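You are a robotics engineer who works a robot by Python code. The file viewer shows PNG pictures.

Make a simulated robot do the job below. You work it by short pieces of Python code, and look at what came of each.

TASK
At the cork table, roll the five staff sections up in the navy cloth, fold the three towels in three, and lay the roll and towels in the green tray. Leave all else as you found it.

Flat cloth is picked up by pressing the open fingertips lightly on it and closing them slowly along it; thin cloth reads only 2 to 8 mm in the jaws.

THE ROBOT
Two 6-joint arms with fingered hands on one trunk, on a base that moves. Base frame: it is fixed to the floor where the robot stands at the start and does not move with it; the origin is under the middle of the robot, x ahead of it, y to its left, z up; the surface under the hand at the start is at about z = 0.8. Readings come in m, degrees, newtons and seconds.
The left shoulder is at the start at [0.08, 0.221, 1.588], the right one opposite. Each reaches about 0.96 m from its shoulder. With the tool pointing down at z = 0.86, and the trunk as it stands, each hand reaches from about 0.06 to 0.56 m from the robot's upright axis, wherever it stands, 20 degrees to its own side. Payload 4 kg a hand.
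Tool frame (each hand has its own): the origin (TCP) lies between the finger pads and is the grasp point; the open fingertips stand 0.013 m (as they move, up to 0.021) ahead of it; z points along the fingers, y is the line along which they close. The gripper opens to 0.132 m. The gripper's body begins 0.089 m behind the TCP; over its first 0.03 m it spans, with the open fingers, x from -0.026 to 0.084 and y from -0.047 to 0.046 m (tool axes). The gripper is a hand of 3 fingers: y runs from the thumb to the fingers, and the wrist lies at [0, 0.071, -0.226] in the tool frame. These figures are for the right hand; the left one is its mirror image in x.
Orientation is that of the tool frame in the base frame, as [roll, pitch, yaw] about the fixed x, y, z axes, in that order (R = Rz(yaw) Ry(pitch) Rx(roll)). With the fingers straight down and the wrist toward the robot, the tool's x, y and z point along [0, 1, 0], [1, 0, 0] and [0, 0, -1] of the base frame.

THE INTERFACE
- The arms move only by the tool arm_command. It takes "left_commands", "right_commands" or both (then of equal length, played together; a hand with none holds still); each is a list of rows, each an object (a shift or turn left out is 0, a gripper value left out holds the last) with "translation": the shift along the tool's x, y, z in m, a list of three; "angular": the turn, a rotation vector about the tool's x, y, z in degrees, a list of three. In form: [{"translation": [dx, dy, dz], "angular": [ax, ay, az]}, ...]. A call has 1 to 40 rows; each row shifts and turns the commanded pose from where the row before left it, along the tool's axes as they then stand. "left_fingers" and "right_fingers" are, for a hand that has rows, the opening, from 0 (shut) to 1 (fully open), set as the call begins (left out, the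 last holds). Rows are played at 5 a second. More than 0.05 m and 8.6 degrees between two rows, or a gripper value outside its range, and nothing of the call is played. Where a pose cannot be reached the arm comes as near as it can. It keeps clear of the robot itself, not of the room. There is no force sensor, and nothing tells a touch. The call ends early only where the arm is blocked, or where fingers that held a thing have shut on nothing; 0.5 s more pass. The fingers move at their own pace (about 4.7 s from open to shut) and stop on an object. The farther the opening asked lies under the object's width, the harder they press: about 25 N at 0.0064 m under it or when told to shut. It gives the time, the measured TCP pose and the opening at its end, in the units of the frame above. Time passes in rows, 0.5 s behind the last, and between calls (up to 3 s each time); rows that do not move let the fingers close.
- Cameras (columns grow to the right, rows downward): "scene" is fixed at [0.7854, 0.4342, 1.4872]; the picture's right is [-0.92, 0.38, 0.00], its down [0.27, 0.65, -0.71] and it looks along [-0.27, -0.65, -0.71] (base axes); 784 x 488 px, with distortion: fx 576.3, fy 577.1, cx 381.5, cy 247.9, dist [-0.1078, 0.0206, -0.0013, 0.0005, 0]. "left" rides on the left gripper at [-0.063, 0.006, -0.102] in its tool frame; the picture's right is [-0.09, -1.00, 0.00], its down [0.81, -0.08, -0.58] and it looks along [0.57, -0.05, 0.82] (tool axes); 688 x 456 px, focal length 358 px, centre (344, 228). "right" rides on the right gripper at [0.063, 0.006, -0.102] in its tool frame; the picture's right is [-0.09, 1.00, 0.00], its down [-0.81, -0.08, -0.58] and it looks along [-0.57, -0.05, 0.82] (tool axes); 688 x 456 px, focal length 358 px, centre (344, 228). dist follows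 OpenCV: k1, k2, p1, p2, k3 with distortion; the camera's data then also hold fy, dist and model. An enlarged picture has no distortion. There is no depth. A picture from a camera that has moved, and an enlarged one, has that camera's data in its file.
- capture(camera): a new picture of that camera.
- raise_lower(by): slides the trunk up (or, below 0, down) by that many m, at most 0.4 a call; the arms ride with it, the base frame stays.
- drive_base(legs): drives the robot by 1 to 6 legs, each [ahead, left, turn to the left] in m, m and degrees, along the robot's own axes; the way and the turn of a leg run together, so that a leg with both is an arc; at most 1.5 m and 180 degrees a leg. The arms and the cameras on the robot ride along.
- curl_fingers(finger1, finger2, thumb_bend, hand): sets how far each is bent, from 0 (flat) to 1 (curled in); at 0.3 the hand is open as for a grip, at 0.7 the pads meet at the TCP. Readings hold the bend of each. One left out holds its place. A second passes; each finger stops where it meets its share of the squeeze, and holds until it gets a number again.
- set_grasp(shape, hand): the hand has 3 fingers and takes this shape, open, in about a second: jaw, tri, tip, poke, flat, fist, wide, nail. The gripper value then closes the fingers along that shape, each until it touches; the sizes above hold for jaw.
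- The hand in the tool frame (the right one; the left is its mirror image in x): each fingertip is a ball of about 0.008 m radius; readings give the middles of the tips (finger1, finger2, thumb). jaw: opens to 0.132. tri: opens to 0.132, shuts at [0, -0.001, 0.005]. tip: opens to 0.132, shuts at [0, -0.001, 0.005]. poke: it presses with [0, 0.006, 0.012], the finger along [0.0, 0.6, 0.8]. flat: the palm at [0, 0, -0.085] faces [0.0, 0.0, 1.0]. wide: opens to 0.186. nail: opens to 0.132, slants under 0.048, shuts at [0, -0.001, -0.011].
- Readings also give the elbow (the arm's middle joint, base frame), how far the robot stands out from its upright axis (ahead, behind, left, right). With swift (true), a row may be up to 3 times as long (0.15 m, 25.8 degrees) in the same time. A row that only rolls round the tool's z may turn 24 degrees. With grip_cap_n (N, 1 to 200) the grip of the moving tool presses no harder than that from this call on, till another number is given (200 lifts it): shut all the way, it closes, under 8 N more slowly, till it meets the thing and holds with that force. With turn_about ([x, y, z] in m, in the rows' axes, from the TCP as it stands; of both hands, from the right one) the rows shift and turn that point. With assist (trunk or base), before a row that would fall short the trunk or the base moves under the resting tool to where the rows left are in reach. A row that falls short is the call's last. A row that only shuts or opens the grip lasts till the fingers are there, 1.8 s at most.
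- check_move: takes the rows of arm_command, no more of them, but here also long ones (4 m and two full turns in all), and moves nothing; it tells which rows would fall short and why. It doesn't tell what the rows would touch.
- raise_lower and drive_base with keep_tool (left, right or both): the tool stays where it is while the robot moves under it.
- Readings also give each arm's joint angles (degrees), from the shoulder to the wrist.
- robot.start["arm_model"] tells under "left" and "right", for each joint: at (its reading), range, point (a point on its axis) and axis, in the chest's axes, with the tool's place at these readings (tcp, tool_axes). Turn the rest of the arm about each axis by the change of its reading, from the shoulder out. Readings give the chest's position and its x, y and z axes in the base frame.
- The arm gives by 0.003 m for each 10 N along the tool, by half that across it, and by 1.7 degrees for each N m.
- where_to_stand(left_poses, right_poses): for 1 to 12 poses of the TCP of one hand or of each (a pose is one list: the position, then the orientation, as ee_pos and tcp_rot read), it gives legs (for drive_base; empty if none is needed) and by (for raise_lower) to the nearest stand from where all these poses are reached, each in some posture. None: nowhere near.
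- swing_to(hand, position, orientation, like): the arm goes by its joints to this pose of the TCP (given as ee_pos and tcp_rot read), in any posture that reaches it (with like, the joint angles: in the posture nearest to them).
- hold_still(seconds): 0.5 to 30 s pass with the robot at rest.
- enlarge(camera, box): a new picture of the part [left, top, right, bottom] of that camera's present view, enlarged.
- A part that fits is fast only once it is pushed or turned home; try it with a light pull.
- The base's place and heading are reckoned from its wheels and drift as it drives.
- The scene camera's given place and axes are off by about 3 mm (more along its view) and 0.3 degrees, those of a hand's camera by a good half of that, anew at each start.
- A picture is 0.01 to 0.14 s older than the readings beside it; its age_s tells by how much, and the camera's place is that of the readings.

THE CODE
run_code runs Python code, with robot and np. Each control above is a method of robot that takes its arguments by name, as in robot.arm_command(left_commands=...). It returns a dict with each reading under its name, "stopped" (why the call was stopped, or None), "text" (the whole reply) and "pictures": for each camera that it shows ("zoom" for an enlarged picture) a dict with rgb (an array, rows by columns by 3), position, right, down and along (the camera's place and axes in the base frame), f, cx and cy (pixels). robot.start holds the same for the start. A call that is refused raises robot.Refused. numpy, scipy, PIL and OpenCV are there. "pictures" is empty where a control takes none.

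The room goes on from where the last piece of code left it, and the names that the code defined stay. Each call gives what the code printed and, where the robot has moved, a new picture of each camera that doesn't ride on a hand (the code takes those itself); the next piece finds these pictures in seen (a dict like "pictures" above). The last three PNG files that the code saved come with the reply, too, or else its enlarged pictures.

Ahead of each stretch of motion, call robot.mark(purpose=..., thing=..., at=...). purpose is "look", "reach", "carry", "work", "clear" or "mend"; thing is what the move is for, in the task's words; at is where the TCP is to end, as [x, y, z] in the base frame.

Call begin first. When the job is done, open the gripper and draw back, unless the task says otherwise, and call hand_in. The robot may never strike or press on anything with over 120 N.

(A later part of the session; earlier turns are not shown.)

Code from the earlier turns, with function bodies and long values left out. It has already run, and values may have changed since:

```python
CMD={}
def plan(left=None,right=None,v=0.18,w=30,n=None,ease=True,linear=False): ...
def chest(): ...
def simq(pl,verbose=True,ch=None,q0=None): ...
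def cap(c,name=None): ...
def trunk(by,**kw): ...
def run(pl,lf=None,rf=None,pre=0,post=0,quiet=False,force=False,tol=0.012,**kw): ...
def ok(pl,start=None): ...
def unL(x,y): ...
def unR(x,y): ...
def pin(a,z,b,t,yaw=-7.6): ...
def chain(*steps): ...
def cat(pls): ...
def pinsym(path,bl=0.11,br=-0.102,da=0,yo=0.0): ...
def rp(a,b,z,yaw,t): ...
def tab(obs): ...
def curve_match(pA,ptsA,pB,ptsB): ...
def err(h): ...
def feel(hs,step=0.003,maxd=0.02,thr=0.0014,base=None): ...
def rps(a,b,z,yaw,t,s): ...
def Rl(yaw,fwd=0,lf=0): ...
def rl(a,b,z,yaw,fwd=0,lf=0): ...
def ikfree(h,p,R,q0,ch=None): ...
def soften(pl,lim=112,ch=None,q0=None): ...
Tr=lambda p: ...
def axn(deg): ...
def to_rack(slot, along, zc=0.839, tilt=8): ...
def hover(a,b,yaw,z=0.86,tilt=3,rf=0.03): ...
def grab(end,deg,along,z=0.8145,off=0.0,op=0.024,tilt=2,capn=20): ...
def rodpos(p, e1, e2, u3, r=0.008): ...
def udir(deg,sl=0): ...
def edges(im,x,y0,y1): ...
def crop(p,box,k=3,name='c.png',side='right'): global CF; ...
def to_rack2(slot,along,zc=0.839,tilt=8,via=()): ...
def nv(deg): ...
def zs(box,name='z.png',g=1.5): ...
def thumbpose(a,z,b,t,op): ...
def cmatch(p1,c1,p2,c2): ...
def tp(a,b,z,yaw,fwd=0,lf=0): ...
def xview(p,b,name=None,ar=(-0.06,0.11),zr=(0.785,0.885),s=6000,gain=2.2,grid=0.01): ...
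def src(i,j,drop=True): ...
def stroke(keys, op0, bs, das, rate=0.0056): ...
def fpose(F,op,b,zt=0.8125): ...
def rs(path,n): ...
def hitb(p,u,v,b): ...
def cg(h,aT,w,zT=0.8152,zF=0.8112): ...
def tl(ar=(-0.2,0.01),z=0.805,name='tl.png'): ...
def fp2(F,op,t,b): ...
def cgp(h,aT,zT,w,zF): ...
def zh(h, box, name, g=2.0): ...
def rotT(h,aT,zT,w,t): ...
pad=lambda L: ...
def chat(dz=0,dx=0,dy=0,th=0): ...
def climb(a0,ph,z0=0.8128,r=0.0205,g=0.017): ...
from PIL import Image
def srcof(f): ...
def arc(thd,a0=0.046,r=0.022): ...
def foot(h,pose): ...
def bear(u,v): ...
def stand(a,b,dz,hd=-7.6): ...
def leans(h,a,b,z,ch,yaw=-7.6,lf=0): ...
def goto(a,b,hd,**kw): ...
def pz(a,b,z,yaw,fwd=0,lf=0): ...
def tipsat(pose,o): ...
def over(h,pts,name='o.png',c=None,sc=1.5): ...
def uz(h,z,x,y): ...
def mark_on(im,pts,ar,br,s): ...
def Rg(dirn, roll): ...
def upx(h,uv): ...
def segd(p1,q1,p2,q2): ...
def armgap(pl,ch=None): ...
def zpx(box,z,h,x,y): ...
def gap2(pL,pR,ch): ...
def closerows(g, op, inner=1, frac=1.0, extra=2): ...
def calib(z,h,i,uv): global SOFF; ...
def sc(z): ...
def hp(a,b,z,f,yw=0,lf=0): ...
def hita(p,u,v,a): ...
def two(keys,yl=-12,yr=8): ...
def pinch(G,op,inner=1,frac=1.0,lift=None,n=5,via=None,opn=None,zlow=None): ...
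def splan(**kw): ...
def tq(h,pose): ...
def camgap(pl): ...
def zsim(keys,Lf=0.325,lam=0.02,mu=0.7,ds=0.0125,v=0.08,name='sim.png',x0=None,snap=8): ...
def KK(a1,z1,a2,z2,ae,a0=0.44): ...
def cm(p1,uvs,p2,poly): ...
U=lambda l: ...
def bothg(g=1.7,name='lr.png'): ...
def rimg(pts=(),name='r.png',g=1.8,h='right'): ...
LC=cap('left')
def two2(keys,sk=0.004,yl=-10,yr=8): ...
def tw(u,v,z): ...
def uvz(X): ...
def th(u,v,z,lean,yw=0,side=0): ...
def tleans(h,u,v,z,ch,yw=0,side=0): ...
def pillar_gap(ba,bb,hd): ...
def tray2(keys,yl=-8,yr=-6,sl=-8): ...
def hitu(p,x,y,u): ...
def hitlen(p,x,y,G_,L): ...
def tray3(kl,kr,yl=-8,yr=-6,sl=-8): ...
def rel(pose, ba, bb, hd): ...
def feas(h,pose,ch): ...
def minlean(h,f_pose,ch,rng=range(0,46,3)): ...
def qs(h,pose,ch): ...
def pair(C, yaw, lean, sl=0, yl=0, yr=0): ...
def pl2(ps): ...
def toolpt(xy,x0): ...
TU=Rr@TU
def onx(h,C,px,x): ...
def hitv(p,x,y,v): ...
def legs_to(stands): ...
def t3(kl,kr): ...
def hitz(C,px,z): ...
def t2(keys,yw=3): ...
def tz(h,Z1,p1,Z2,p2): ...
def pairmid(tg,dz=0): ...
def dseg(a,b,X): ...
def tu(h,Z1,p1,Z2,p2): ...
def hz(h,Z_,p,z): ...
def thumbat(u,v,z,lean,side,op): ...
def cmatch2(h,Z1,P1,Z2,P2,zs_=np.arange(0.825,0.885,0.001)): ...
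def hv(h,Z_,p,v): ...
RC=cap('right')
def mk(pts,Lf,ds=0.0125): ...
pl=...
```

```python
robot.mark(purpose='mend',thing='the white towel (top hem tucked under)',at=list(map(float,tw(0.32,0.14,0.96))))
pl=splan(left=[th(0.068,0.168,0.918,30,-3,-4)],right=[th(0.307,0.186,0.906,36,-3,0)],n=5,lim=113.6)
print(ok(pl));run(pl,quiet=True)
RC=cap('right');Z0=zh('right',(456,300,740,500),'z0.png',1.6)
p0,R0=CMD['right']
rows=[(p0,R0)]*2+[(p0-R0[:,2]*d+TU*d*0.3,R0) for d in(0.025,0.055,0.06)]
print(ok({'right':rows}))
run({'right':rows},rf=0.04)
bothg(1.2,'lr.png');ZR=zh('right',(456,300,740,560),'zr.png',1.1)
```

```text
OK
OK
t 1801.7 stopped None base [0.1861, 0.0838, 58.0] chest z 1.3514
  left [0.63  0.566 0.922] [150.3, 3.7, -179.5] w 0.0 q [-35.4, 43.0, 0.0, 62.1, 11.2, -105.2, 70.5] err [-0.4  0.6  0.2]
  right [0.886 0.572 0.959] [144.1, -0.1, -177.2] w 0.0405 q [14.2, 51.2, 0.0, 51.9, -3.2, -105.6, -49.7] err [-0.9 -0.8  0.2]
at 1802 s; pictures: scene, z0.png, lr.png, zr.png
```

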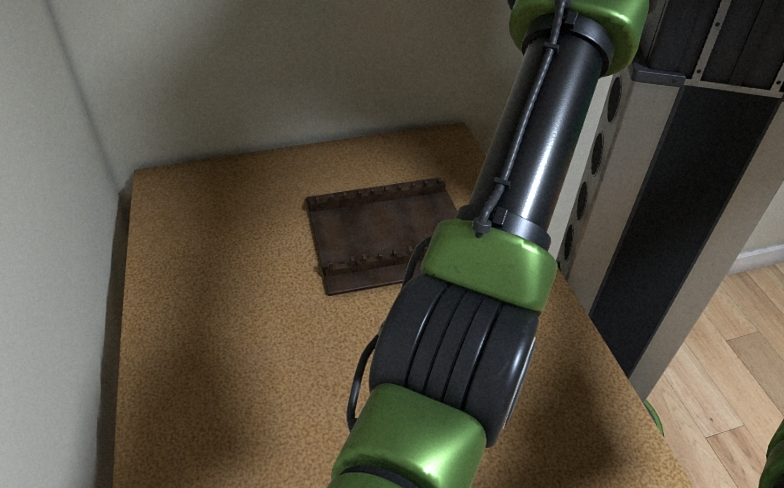

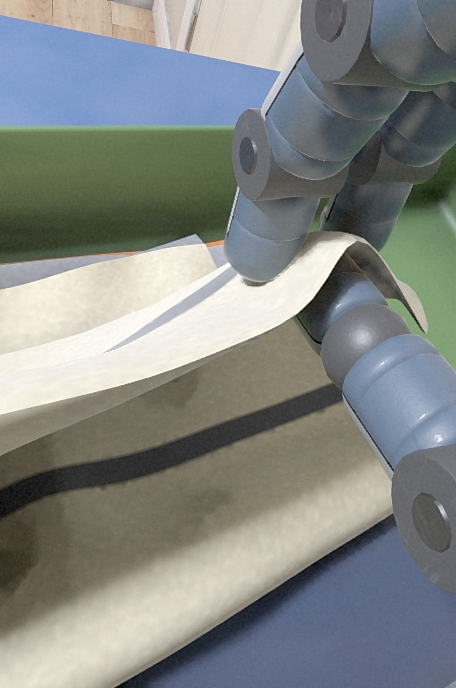

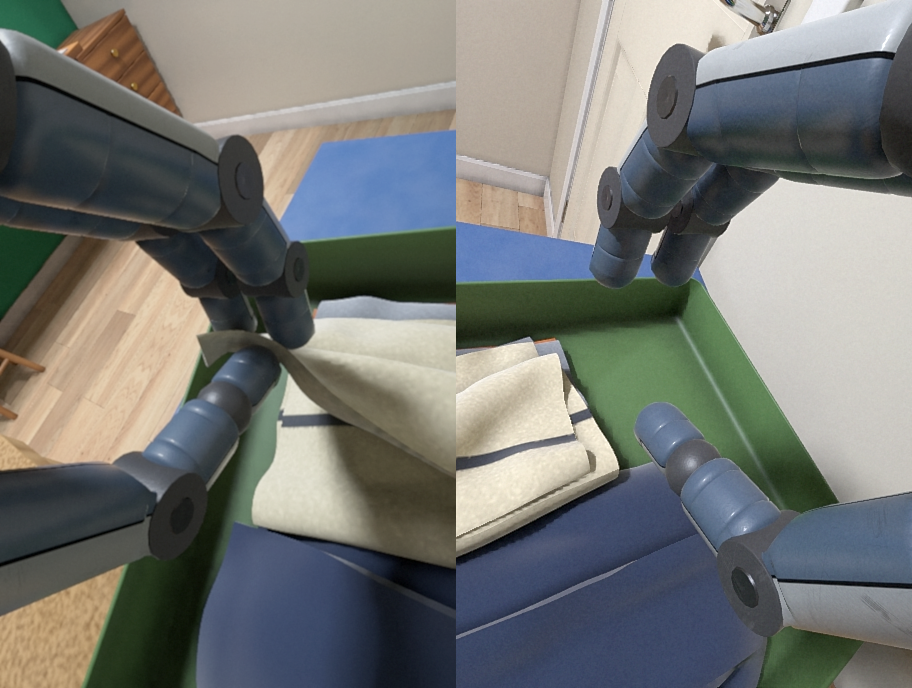

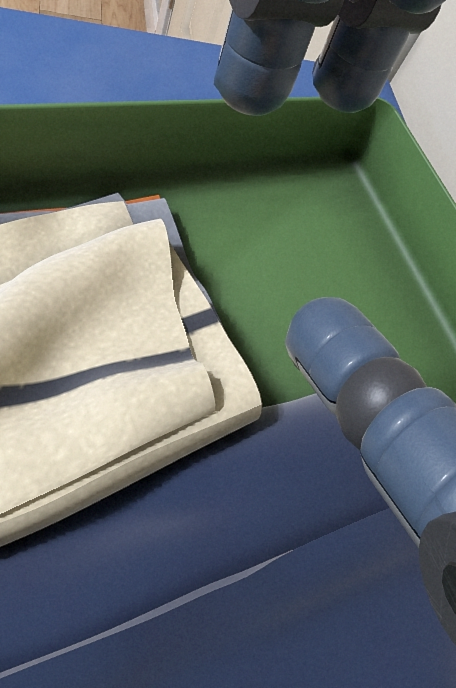

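```python
print(CMD)
bothg(1.0,'lr.png')
```

```text
{'left': (array([0.631, 0.565, 0.922]), array([[-0.998, -0.041,  0.046],
       [-0.013,  0.865,  0.502],
       [-0.06 ,  0.5  , -0.864]])), 'right': (array([0.887, 0.573, 0.959]), array([[-0.999, -0.039, -0.028],
       [-0.048,  0.808,  0.587],
       [-0.   ,  0.588, -0.809]]))}
at 1802 s; pictures: lr.png
```

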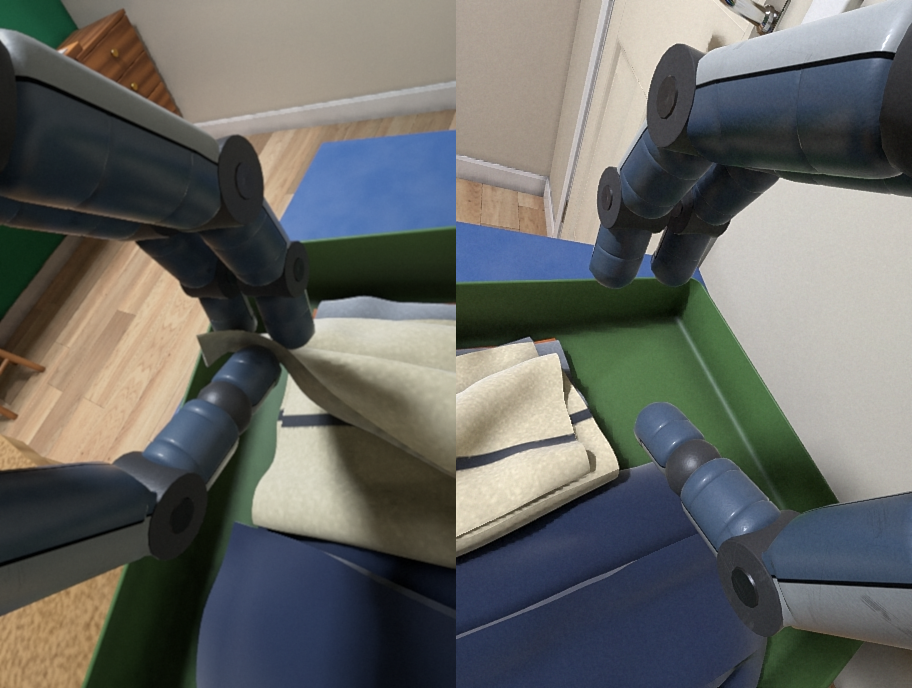

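```python
for (v,z,lean,op) in ((0.134,0.862,23,0.004),(0.134,0.862,23,0.02),(0.118,0.875,23,0.04),(0.11,0.91,23,0.045)):
    print(v,z,op,thumbat(0.07,v,z,lean,-4,op))
pl=splan(left=[th(0.069,0.150,0.885,26,-3,-4),th(0.07,0.134,0.862,23,-3,-4)],v=0.05)
print(ok(pl))
zs([0,0,784,488],'s.png',1.2)
```

```text
0.134 0.862 0.004 (array([0.636, 0.542, 0.87 ]), array([[-0.998, -0.044,  0.051],
       [-0.02 ,  0.919,  0.393],
       [-0.064,  0.391, -0.918]]))
0.134 0.862 0.02 (array([0.635, 0.549, 0.873]), array([[-0.998, -0.044,  0.051],
       [-0.02 ,  0.919,  0.393],
       [-0.064,  0.391, -0.918]]))
0.118 0.875 0.04 (array([0.636, 0.542, 0.89 ]), array([[-0.998, -0.044,  0.051],
       [-0.02 ,  0.919,  0.393],
       [-0.064,  0.391, -0.918]]))
0.11 0.91 0.045 (array([0.637, 0.537, 0.926]), array([[-0.998, -0.044,  0.051],
       [-0.02 ,  0.919,  0.393],
       [-0.064,  0.391, -0.918]]))
OK
at 1802 s; pictures: scene, s.png
```

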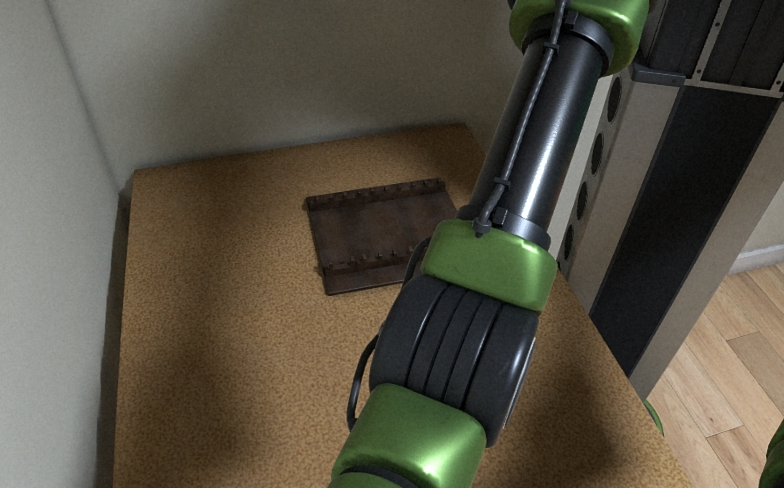

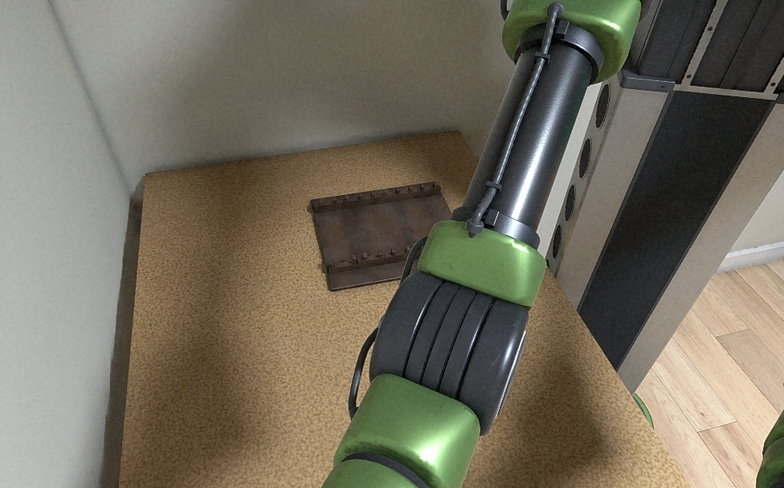

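```python
robot.mark(purpose='work',thing='white towel',at=[float(x) for x in tw(0.07,0.134,0.862)])
r=run(pl)
bothg(1.0,'lr.png')
```

```text
t 1804.1 stopped None base [0.1861, 0.0838, 58.0] chest z 1.3514
  left [0.636 0.532 0.867] [157.2, 3.8, -178.8] w 0.0 q [-36.0, 42.7, 0.0, 54.1, 17.6, -98.9, 70.9] err [0.1 0.3 0.2]
  right [0.886 0.572 0.959] [144.1, -0.1, -177.2] w 0.0405 q [14.2, 51.2, 0.0, 51.9, -3.1, -105.6, -49.7] err [-1.  -0.9  0.2]
at 1804 s; pictures: scene, lr.png
```

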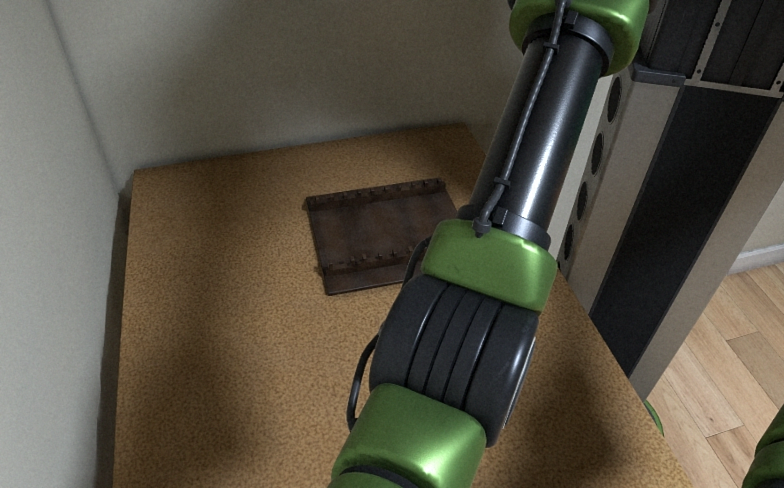

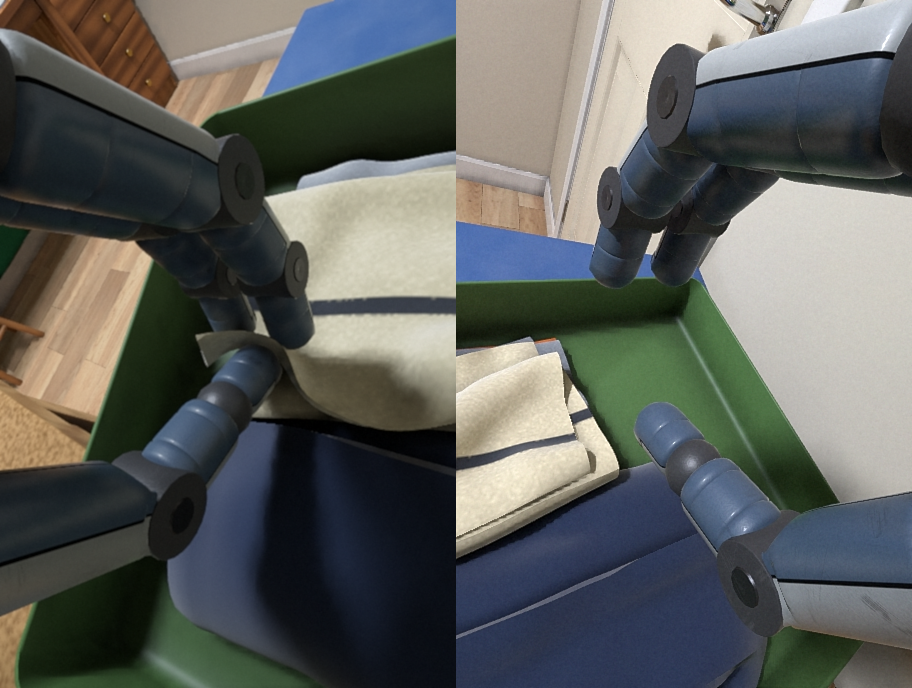

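```python
pl=splan(left=[th(0.07,0.126,0.866,23,-3,-4),th(0.07,0.116,0.877,23,-3,-4),th(0.072,0.110,0.915,24,-3,-4),th(0.08,0.112,0.955,26,-3,-4)],v=0.045)
print(ok(pl),len(pl['left']))
robot.mark(purpose='clear',thing='white towel',at=[float(x) for x in tw(0.08,0.112,0.955)])
r=run(pl,lf=0.045,pre=2)
bothg(1.0,'lr.png')
```

```text
OK 15
t 1808.5 stopped None base [0.1861, 0.0838, 58.0] chest z 1.3514
  left [0.648 0.51  0.96 ] [154.1, 3.8, -179.1] w 0.0465 q [-39.3, 44.8, 0.0, 65.5, 15.6, -110.2, 77.1] err [-0.2 -0.5  0.1]
  right [0.886 0.572 0.959] [144.1, -0.1, -177.2] w 0.0405 q [14.2, 51.2, 0.0, 51.9, -3.1, -105.6, -49.7] err [-1.  -0.9  0.2]
at 1808 s; pictures: scene, lr.png
```

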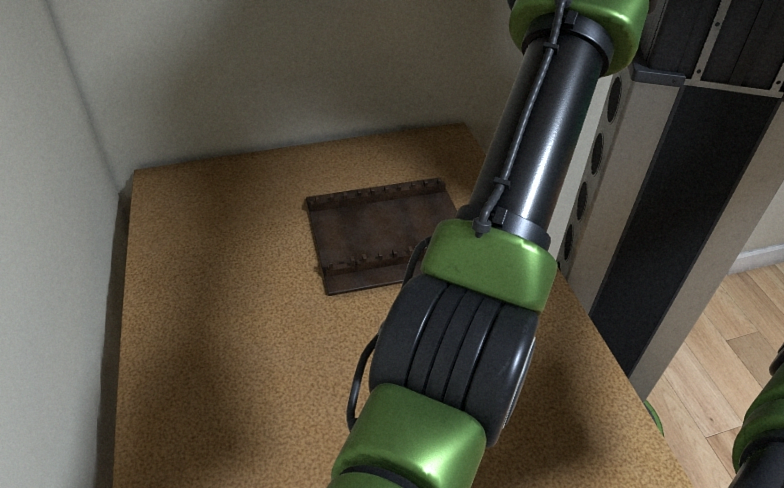

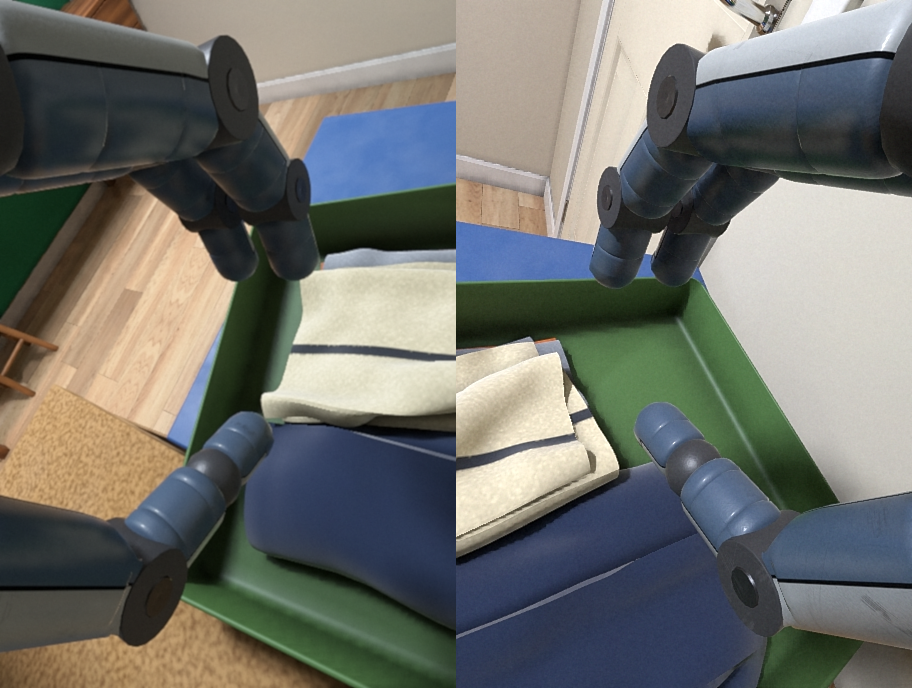

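```python
zl=zh('left',[230,230,455,480],'zl.png',1.0)
zr=zh('right',[456,320,681,570],'zr.png',1.0)
```

```text
at 1808 s; pictures: zl.png, zr.png
```

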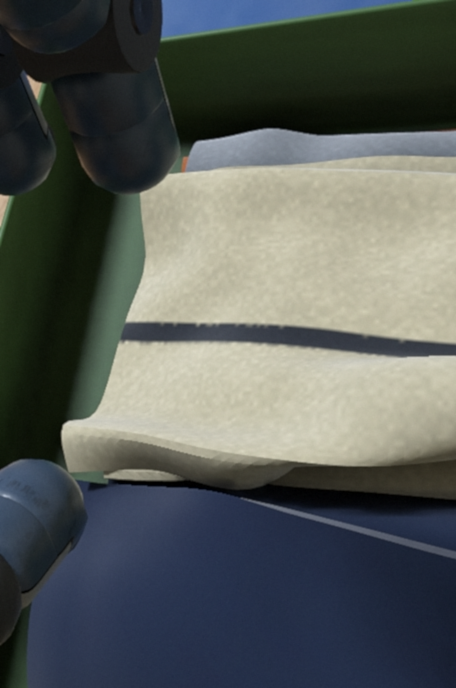

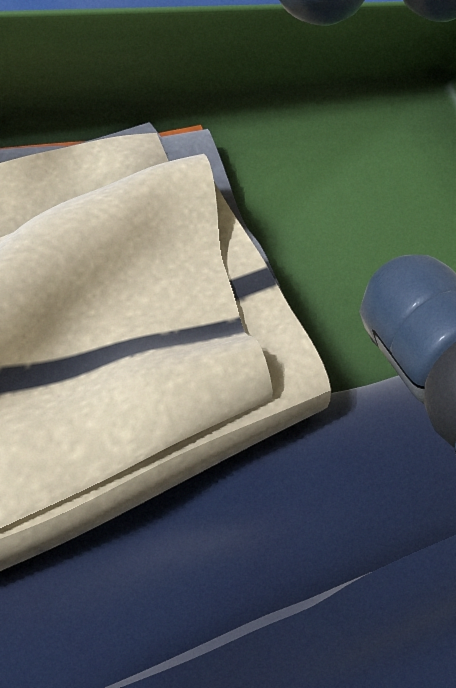

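```python
c,A=chest();ch=(c+np.array([0,0,0.10]),A)
SC=np.array([0.7854,0.4342,1.4872])
save={h:CMD[h] for h in CMD}
for h in CMD: CMD[h]=(CMD[h][0]+np.array([0,0,0.10]),CMD[h][1])
try:
    pl=plan(left=[th(0.10,0.13,1.05,18,-3,-28)],right=[th(0.33,0.13,1.05,18,-3,28)],v=0.1,w=25)
    res=simq(pl,True,ch)
    print(camgap(pl),armgap(pl,ch))
    for h in res:
        print(h,min(segd(e[0],e[1],SC,SC+1e-4) for e in res[h][2]))
finally:
    for h in save: CMD[h]=save[h]
```

```text
left n 9 maxerr 0.0001@0 qmin [ -39.   36.    0.   64.   16. -109.   61.] qmax [-32.  45.   0.  76.  31. -99.  76.] maxstep 2.0 end elbow/wrist [[0.26, 0.38, 1.17], [0.56, 0.53, 1.27]]
right n 9 maxerr 0.0803@8 qmin [  14.   54.    0.   19.   -5. -115.  -66.] qmax [ 16.  67.   0.  47.  -3. -98. -50.] maxstep 19.0 end elbow/wrist [[0.68, 0.28, 1.34], [0.93, 0.5, 1.29]]
[0.131 0.139 0.151 0.164 0.177 0.191 0.205 0.216 0.219] 0.163
left 0.2520789611541944
right 0.17689331052108048
at 1808 s; pictures: none, as the robot has not moved
```

```python
for h in CMD: CMD[h]=(CMD[h][0]+np.array([0,0,0.10]),CMD[h][1])
try:
  for L,Rr in ((th(0.13,0.13,1.05,18,-3,-24),th(0.33,0.08,1.06,28,-3,8)),(th(0.13,0.13,1.05,18,-3,-24),th(0.32,0.09,1.06,28,-3,14))):
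    pl=plan(left=[L],right=[Rr],v=0.1,w=25)
    res=simq(pl,True,ch)
    print(camgap(pl),armgap(pl,ch))
    for h in res:
        print(h,min(segd(e[0],e[1],SC,SC+1e-4) for e in res[h][2]))
finally:
    for h in save: CMD[h]=save[h]
```

```text
left n 6 maxerr 0.0001@0 qmin [ -39.   43.    0.   64.   16. -109.   62.] qmax [-33.  46.   0.  65.  29. -97.  76.] maxstep 4.0 end elbow/wrist [[0.3, 0.39, 1.21], [0.6, 0.53, 1.27]]
right n 6 maxerr 0.0000@5 qmin [  15.   53.    0.   45.   -7. -113.  -60.] qmax [  19.   55.    0.   49.   -3. -105.  -50.] maxstep 3.0 end elbow/wrist [[0.67, 0.25, 1.27], [0.93, 0.46, 1.29]]
[0.128 0.128 0.132 0.14  0.148 0.151] 0.165
left 0.25203455961930926
right 0.2136057997061652
left n 6 maxerr 0.0001@0 qmin [ -39.   43.    0.   64.   16. -109.   62.] qmax [-33.  46.   0.  65.  29. -97.  76.] maxstep 4.0 end elbow/wrist [[0.3, 0.39, 1.21], [0.6, 0.53, 1.27]]
right n 6 maxerr 0.0001@5 qmin [  15.   53.    0.   33.   -4. -110.  -62.] qmax [  19.   61.    0.   48.   -3. -105.  -50.] maxstep 4.0 end elbow/wrist [[0.68, 0.26, 1.3], [0.95, 0.48, 1.29]]
[0.128 0.128 0.132 0.14  0.148 0.15 ] 0.165
left 0.25203455961930926
right 0.2028161345526717
at 1808 s; pictures: none, as the robot has not moved
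```

```python
robot.mark(purpose='clear',thing='white towel',at=[float(x) for x in tw(0.13,0.13,1.05)])
trunk(0.10)
pl=splan(left=[th(0.13,0.13,1.05,18,-3,-24)],right=[th(0.33,0.08,1.06,28,-3,9)],v=0.1,w=25)
print(ok(pl))
r=run(pl,lf=0.075,rf=0.075)
bothg(1.2,'lr.png')
```

```text
t 1810.4 stopped None base [0.1861, 0.0838, 58.0] chest z 1.4509
  left [0.648 0.511 1.06 ] [154.1, 3.8, -179.1] w 0.0465 q [-39.3, 44.8, 0.0, 65.6, 15.6, -110.3, 77.1] err [0. 0. 0.]
  right [0.886 0.573 1.059] [144.1, -0.1, -177.2] w 0.0405 q [14.1, 51.3, 0.0, 51.9, -3.1, -105.6, -49.6] err [0. 0. 0.]
OK
t 1812.3 stopped None base [0.1861, 0.0838, 58.0] chest z 1.451
  left [0.694 0.534 1.055] [160.5, 22.7, 175.1] w 0.0737 q [-33.3, 42.7, 0.0, 66.1, 29.2, -98.1, 63.1] err [-0.4 -0.2  0.3]
  right [0.901 0.503 1.064] [149.1, -3.9, -172.3] w 0.0739 q [19.2, 50.2, 0.0, 55.6, -6.3, -113.4, -61.3] err [-0.2 -1.3 -0.1]
at 1812 s; pictures: scene, lr.png
```

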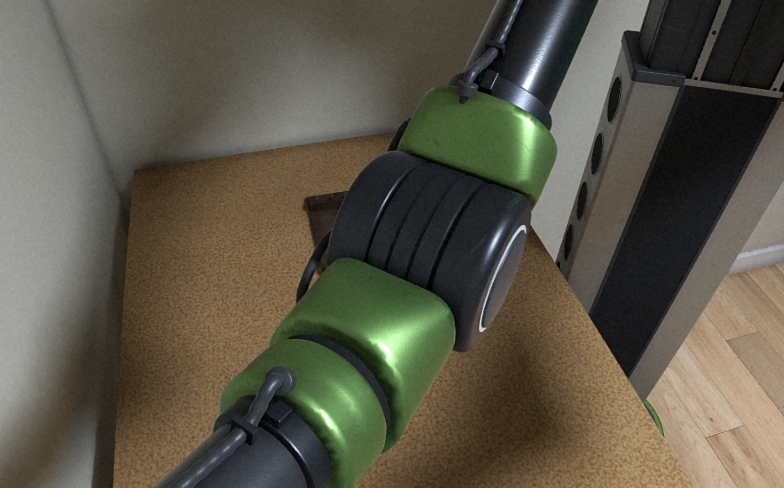

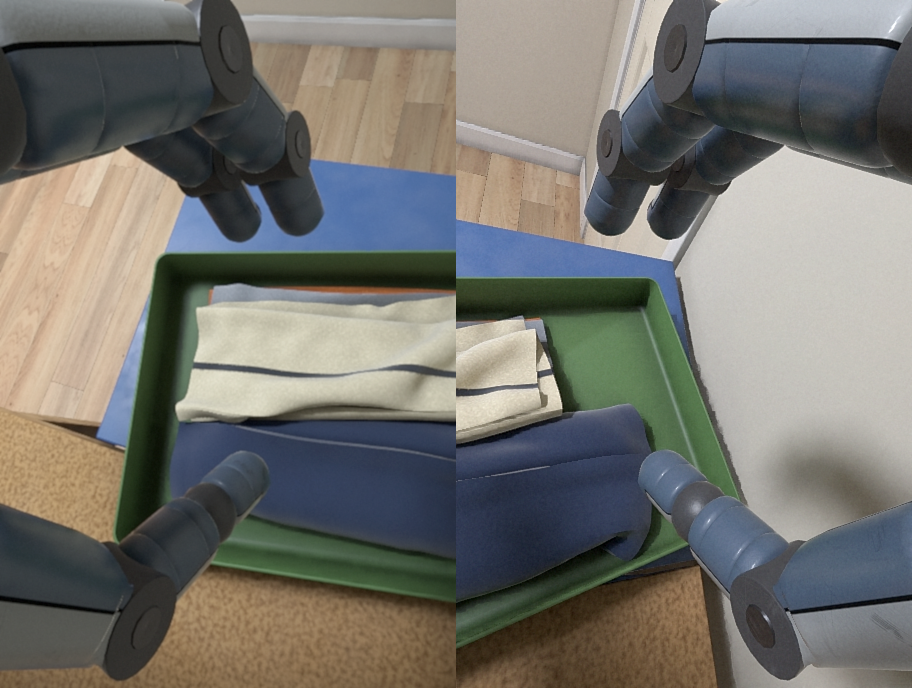

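```python
zl=zh('left',[160,250,455,470],'zl.png',1.0)
zr=zh('right',[456,290,700,640],'zr.png',1.4)
```

```text
at 1812 s; pictures: zl.png, zr.png
```

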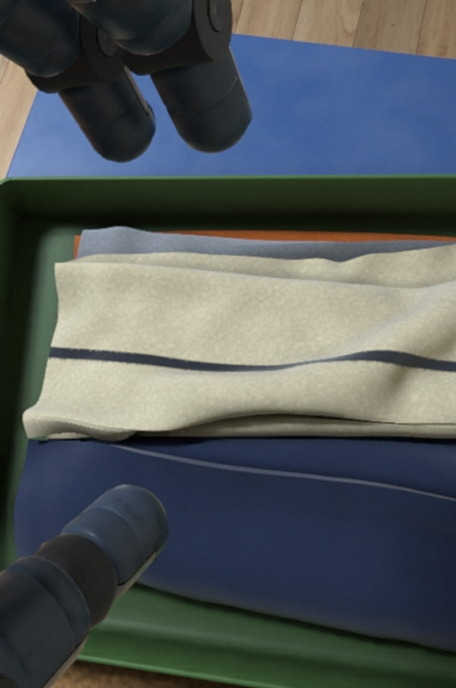

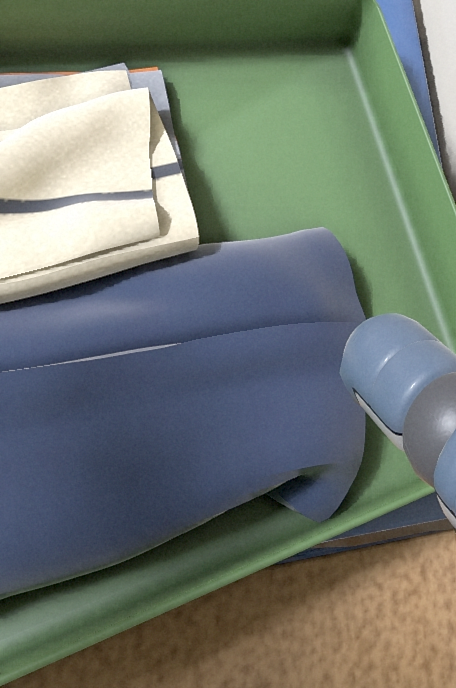

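```python
zl=zh('left',[300,280,455,440],'zl.png',0.8)
zl2=zh('left',[165,330,320,450],'zl2.png',0.8)
for nm,p in dict(farL=(197,307),stripeL=(193,367),nearL=(176,408),nearL2=(178,421),stripeMid=(310,375),stripeHump=(402,367),stripeR=(455,374),edge1=(265,414),edge2=(340,405),edge3=(400,410),edge4=(455,411),far2=(300,309),far3=(400,322),far4=(455,320),bot=(380,301),nearfold=(380,421)).items():
    print(nm,[np.round(uvz(hitz(LC,unL(*p),z))[:2],3).tolist() for z in (0.835,0.85)])
for nm,p in dict(topfarR=(535,329),topnearR=(541,406),stripeR=(537,383),midnearR=(562,415),botfarR=(523,316),stripe2=(457,390),edge=(457,429)).items():
    print(nm,[np.round(uvz(hitz(RC,unR(*p),z))[:2],3).tolist() for z in (0.825,0.84)])
print(uvz(np.array(LC['position'])),uvz(np.array(RC['position'])))
```

```text
farL [[-0.55, -0.112], [-0.547, -0.119]]
stripeL [[-0.553, -0.176], [-0.55, -0.179]]
nearL [[-0.57, -0.215], [-0.565, -0.216]]
nearL2 [[-0.568, -0.227], [-0.564, -0.229]]
stripeMid [[-0.442, -0.189], [-0.443, -0.192]]
stripeHump [[-0.361, -0.186], [-0.366, -0.189]]
stripeR [[-0.319, -0.194], [-0.325, -0.197]]
edge1 [[-0.485, -0.223], [-0.484, -0.225]]
edge2 [[-0.418, -0.218], [-0.42, -0.219]]
edge3 [[-0.368, -0.224], [-0.372, -0.225]]
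edge4 [[-0.324, -0.225], [-0.331, -0.227]]
far2 [[-0.447, -0.124], [-0.447, -0.129]]
far3 [[-0.357, -0.144], [-0.362, -0.148]]
far4 [[-0.31, -0.145], [-0.318, -0.15]]
bot [[-0.372, -0.121], [-0.376, -0.127]]
nearfold [[-0.386, -0.232], [-0.389, -0.233]]
topfarR [[-0.262, -0.136], [-0.265, -0.145]]
topnearR [[-0.278, -0.218], [-0.281, -0.223]]
stripeR [[-0.275, -0.195], [-0.278, -0.201]]
midnearR [[-0.262, -0.232], [-0.266, -0.236]]
botfarR [[-0.269, -0.118], [-0.272, -0.128]]
stripe2 [[-0.338, -0.184], [-0.339, -0.191]]
edge [[-0.345, -0.218], [-0.344, -0.223]]
[0.142 0.097 1.17 ] [0.275 0.027 1.159]
at 1812 s; pictures: zl.png, zl2.png
```

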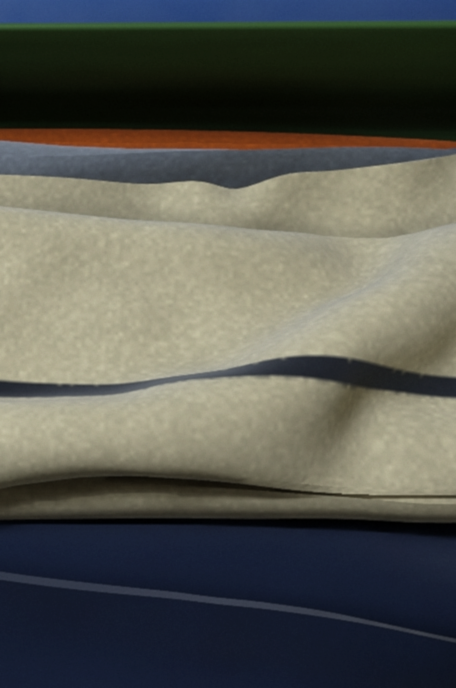

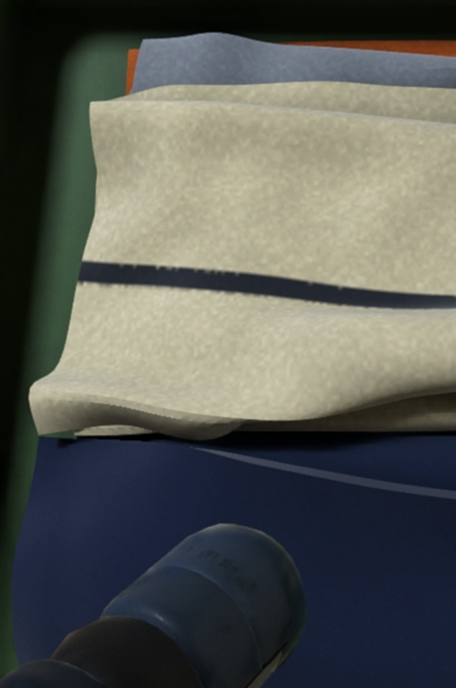

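```python
for nm,p in dict(farL=(197,307),stripeL=(193,367),nearL=(176,408),nearL2=(178,421),stripeMid=(310,375),stripeHump=(402,367),stripeR=(455,374),edge1=(265,414),edge2=(340,405),edge3=(400,410),edge4=(455,411),far2=(300,309),far3=(400,322),far4=(455,320),bot=(380,301),nearfold=(380,421)).items():
    print(nm,[np.round(hitz(LC,unL(*p),z)[:2],3).tolist() for z in (0.835,0.85)])
for nm,p in dict(topfarR=(535,329),topnearR=(541,406),stripeR=(537,383),midnearR=(562,415),botfarR=(523,316),stripe2=(457,390),edge=(457,429)).items():
    print(nm,[np.round(hitz(RC,unR(*p),z)[:2],3).tolist() for z in (0.825,0.84)])
Image.fromarray(robot.start['pictures']['scene']['rgb']).resize((1568,976),Image.LANCZOS).save('s0.png')
zr=zh('right',[456,310,580,450],'zr.png',0.8)
```

```text
farL [[0.044, 0.227], [0.048, 0.221]]
stripeL [[0.047, 0.163], [0.051, 0.161]]
nearL [[0.034, 0.123], [0.039, 0.122]]
nearL2 [[0.038, 0.111], [0.042, 0.11]]
stripeMid [[0.159, 0.161], [0.158, 0.158]]
stripeHump [[0.239, 0.173], [0.235, 0.169]]
stripeR [[0.282, 0.169], [0.276, 0.165]]
edge1 [[0.12, 0.123], [0.121, 0.122]]
edge2 [[0.186, 0.135], [0.184, 0.134]]
edge3 [[0.236, 0.134], [0.232, 0.133]]
edge4 [[0.28, 0.137], [0.273, 0.135]]
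far2 [[0.148, 0.226], [0.148, 0.221]]
far3 [[0.239, 0.215], [0.235, 0.21]]
far4 [[0.286, 0.218], [0.279, 0.213]]
bot [[0.222, 0.236], [0.219, 0.23]]
nearfold [[0.219, 0.124], [0.216, 0.123]]
topfarR [[0.333, 0.232], [0.331, 0.223]]
topnearR [[0.325, 0.149], [0.323, 0.144]]
stripeR [[0.326, 0.172], [0.323, 0.166]]
midnearR [[0.342, 0.137], [0.339, 0.132]]
botfarR [[0.324, 0.249], [0.322, 0.239]]
stripe2 [[0.262, 0.177], [0.262, 0.17]]
edge [[0.259, 0.142], [0.26, 0.137]]
at 1812 s; pictures: s0.png, zr.png
```

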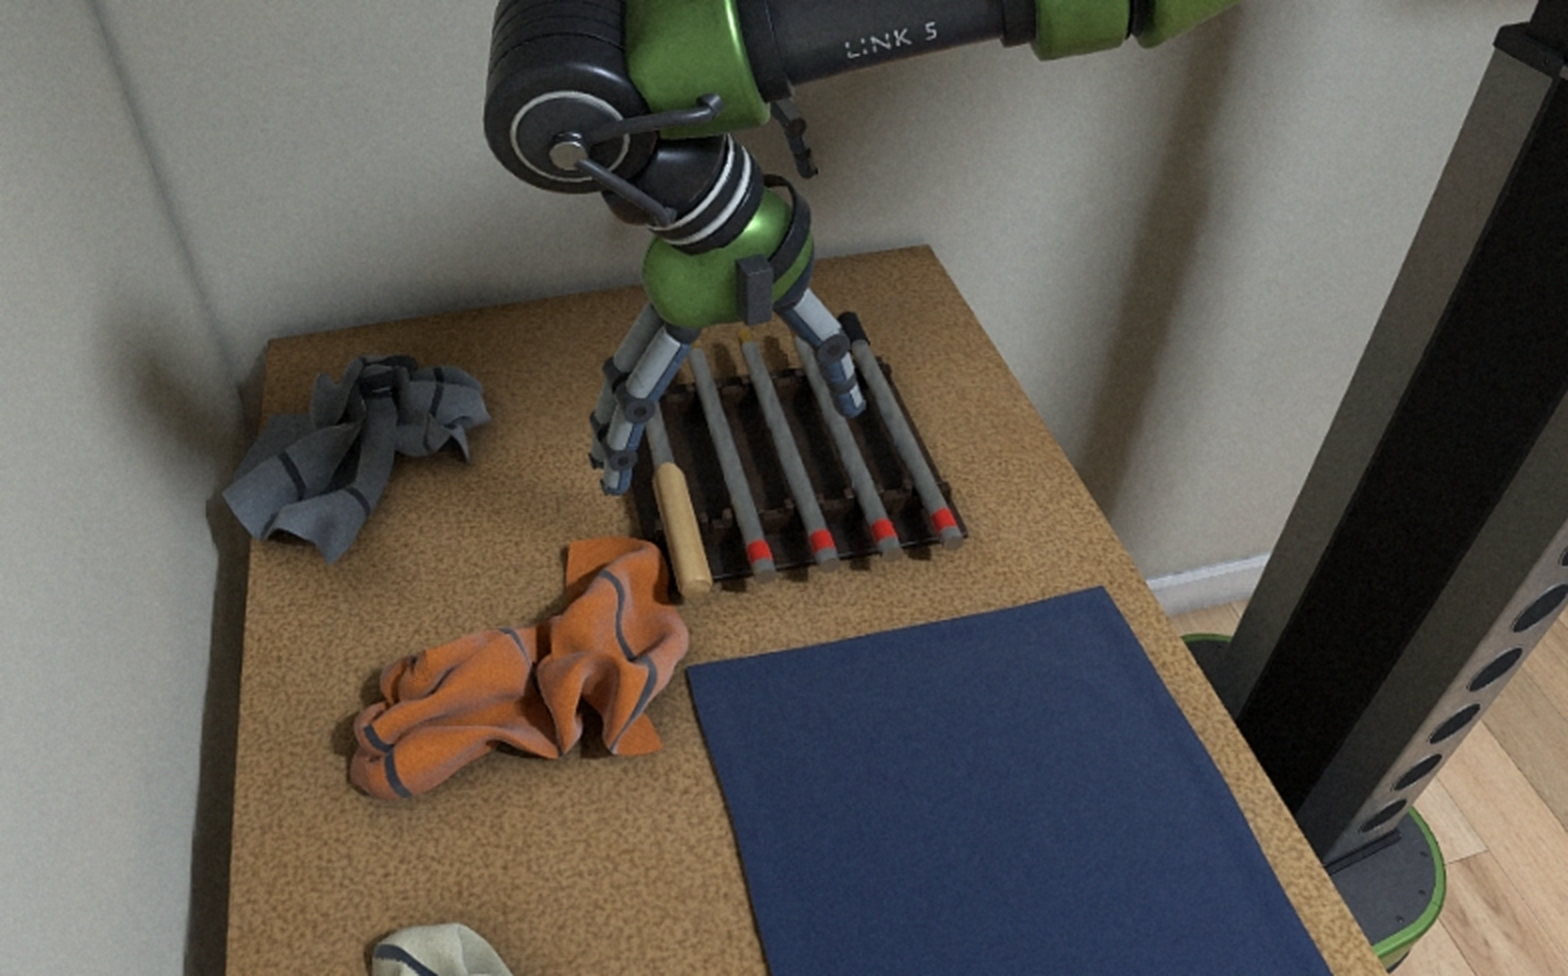

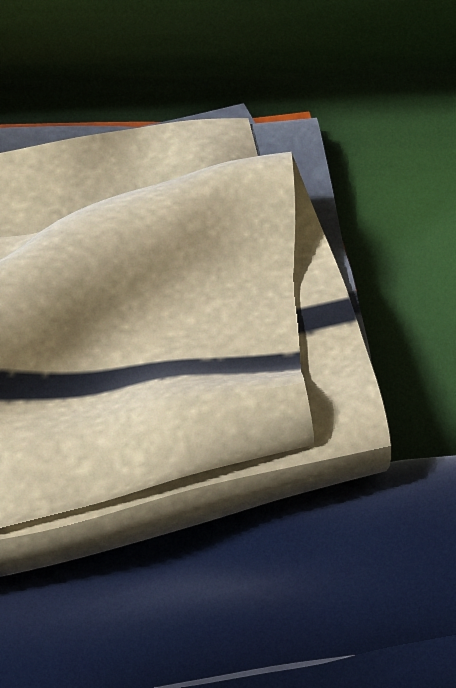

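```python
for L,Rr in ((th(0.10,0.0,1.07,14,-3,-14),th(0.32,-0.02,1.07,16,-3,6)),(th(0.10,0.02,1.06,12,-3,-20),th(0.32,-0.01,1.06,14,-3,8))):
    pl=plan(left=[L],right=[Rr],v=0.1,w=25)
    res=simq(pl,True)
    print(camgap(pl),armgap(pl),ok(pl))
    for h in res:
        print(h,min(segd(e[0],e[1],SC,SC+1e-4) for e in res[h][2]))
```

```text
left n 9 maxerr 0.0001@0 qmin [ -44.   41.    0.   65.   29. -106.   63.] qmax [-34.  43.   0.  73.  29. -98.  83.] maxstep 3.0 end elbow/wrist [[0.31, 0.34, 1.2], [0.62, 0.42, 1.3]]
right n 9 maxerr 0.0788@8 qmin [  19.   47.    0.   53.  -22. -115.  -70.] qmax [  22.   51.    0.   64.   -7. -113.  -61.] maxstep 2.0 end elbow/wrist [[0.66, 0.22, 1.23], [0.92, 0.41, 1.31]]
[0.149 0.147 0.144 0.141 0.139 0.137 0.136 0.135 0.135] 0.15 right hand would fall short: row 3, 4, 5, 6, 7, 8 (row 3: joint 5 at its end (1 is at the shoulder); short by 0.014 m and 2.0 degrees; the last pose is in reach with the trunk moved by 0.1 m; with assist the robot looks for a place from which the rows are in r
left 0.2453095495843114
right 0.2164121997057529
left n 8 maxerr 0.0001@0 qmin [ -41.   38.    0.   65.   29. -103.   63.] qmax [-34.  43.   0.  77.  33. -98.  78.] maxstep 3.0 end elbow/wrist [[0.29, 0.35, 1.18], [0.6, 0.44, 1.29]]
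right n 8 maxerr 0.0677@7 qmin [  19.   50.    0.   53.  -22. -115.  -69.] qmax [  21.   51.    0.   57.   -7. -113.  -61.] maxstep 3.0 end elbow/wrist [[0.66, 0.23, 1.24], [0.93, 0.43, 1.3]]
[0.15  0.15  0.149 0.15  0.15  0.151 0.152 0.153] 0.178 right hand would fall short: row 3, 4, 5, 6, 7 (row 3: joint 5 at its end (1 is at the shoulder); short by 0.015 m and 3.0 degrees; the last pose is in reach with the trunk moved by 0.1 m; with assist the robot looks for a place from which the rows are in reac
left 0.2749511321245027
right 0.21981640097720886
at 1812 s; pictures: scene
```

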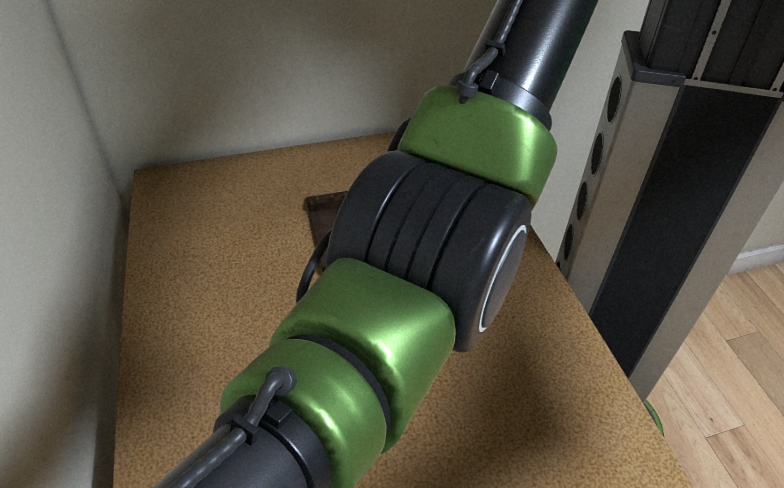

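```python
best=None
for L,Rr in ((th(0.10,0.03,1.06,18,-3,-22),th(0.33,0.01,1.05,40,-3,14)),(th(0.10,0.03,1.06,18,-3,-22),th(0.33,0.02,1.05,38,5,16))):
    pl=plan(left=[L],right=[Rr],v=0.06,w=20)
    res=simq(pl,True)
    o=ok(pl);print(camgap(pl),armgap(pl),o)
    for h in res:
        print(h,min(segd(e[0],e[1],SC,SC+1e-4) for e in res[h][2]))
    if o=='OK' and best is None: best=pl
```

```text
left n 12 maxerr 0.0002@2 qmin [ -42.   36.    0.   65.   27. -102.   63.] qmax [-33.  43.   0.  80.  29. -98.  75.] maxstep 2.0 end elbow/wrist [[0.28, 0.34, 1.17], [0.59, 0.43, 1.29]]
right n 12 maxerr 0.0002@0 qmin [  19.   46.    0.   53.   -6. -114.  -71.] qmax [  29.   51.    0.   59.    4. -112.  -61.] maxstep 1.0 end elbow/wrist [[0.67, 0.18, 1.22], [0.97, 0.35, 1.27]]
[0.151 0.153 0.157 0.16  0.164 0.167 0.171 0.175 0.179 0.183 0.186 0.186] 0.219 OK
left 0.2809572849364279
right 0.22143624255661504
left n 12 maxerr 0.0002@2 qmin [ -42.   36.    0.   65.   27. -102.   63.] qmax [-33.  43.   0.  80.  29. -98.  75.] maxstep 2.0 end elbow/wrist [[0.28, 0.34, 1.17], [0.59, 0.43, 1.29]]
right n 12 maxerr 0.0002@9 qmin [  19.   51.    0.   46.   -6. -112.  -80.] qmax [  27.   53.    0.   53.    1. -111.  -62.] maxstep 2.0 end elbow/wrist [[0.69, 0.2, 1.25], [0.98, 0.38, 1.27]]
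[0.151 0.154 0.158 0.163 0.167 0.172 0.177 0.182 0.187 0.192 0.196 0.197] 0.22 OK
left 0.2809572849364279
right 0.22115436006021347
at 1812 s; pictures: scene
```

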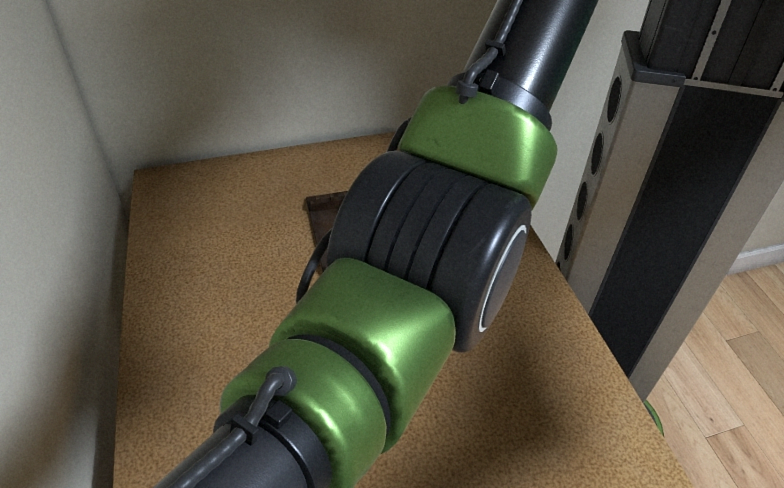

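```python
pl=splan(left=[th(0.08,0.03,1.06,18,-3,-22)],right=[th(0.295,0.01,1.045,42,-3,14)],v=0.06,w=20,lim=114.5)
res=simq(pl,True);o=ok(pl);print(camgap(pl),armgap(pl),o)
if o=='OK' and armgap(pl)>0.12 and camgap(pl).min()>0.1 and res['right'][2][:,1,0].max()<0.95:
    robot.mark(purpose='clear',thing='green tray',at=[float(x) for x in tw(0.08,0.03,1.06)])
    r=run(pl,lf=0.132,rf=0.132)
    bothg(1.2,'lr.png')
```

```text
left n 12 maxerr 0.0002@5 qmin [ -42.   33.    0.   65.   28. -104.   63.] qmax [-33.  43.   0.  85.  29. -98.  76.] maxstep 2.0 end elbow/wrist [[0.26, 0.34, 1.16], [0.57, 0.43, 1.29]]
right n 12 maxerr 0.0002@1 qmin [  19.   35.    0.   53.   -6. -115.  -69.] qmax [  28.   51.    0.   77.    7. -112.  -61.] maxstep 4.0 end elbow/wrist [[0.63, 0.16, 1.17], [0.91, 0.33, 1.26]]
[0.15  0.152 0.154 0.157 0.159 0.16  0.162 0.164 0.166 0.168 0.17  0.17 ] 0.215 OK
t 1815.5 stopped None base [0.1861, 0.0838, 58.0] chest z 1.451
  left [0.655 0.429 1.065] [160.5, 20.9, 175.5] w 0.1321 q [-41.9, 32.4, 0.0, 86.6, 27.4, -104.8, 76.0] err [-0.1 -0.6  0.9]
  right [0.873 0.429 1.049] [135.2, -4.8, -168.2] w 0.1321 q [28.1, 34.4, 0.0, 78.4, 6.7, -115.4, -69.0] err [-0.6 -0.8  0.1]
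at 1816 s; pictures: scene, lr.png
```

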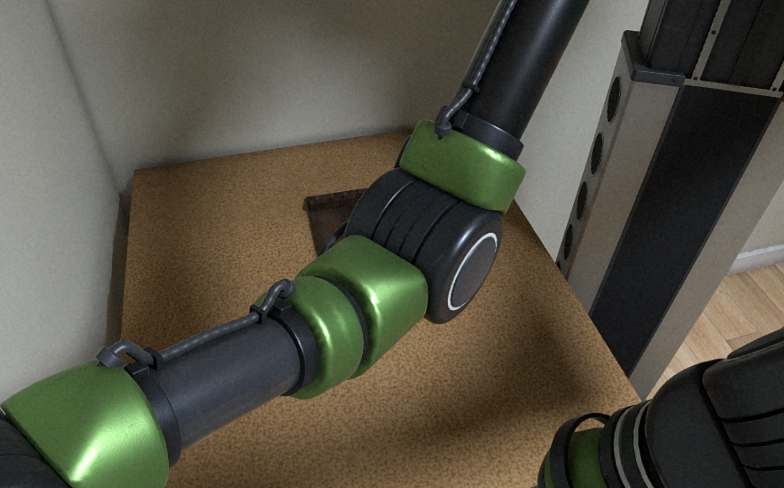

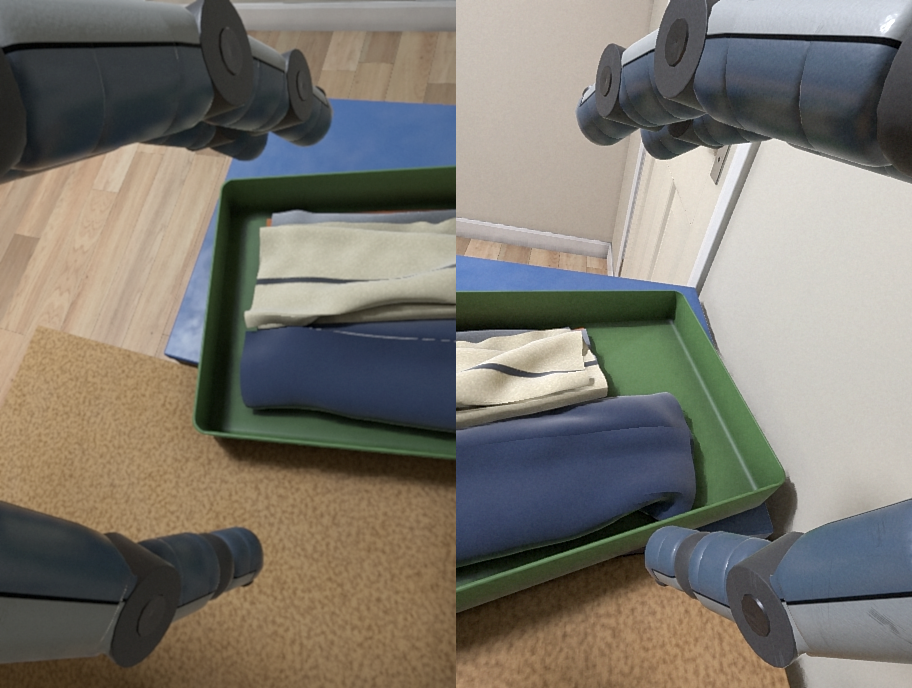

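```python
zr=zh('right',[456,305,630,440],'zr.png',0.85)
zl=zh('left',[225,195,455,425],'zl.png',1.0)
```

```text
at 1816 s; pictures: zr.png, zl.png
```

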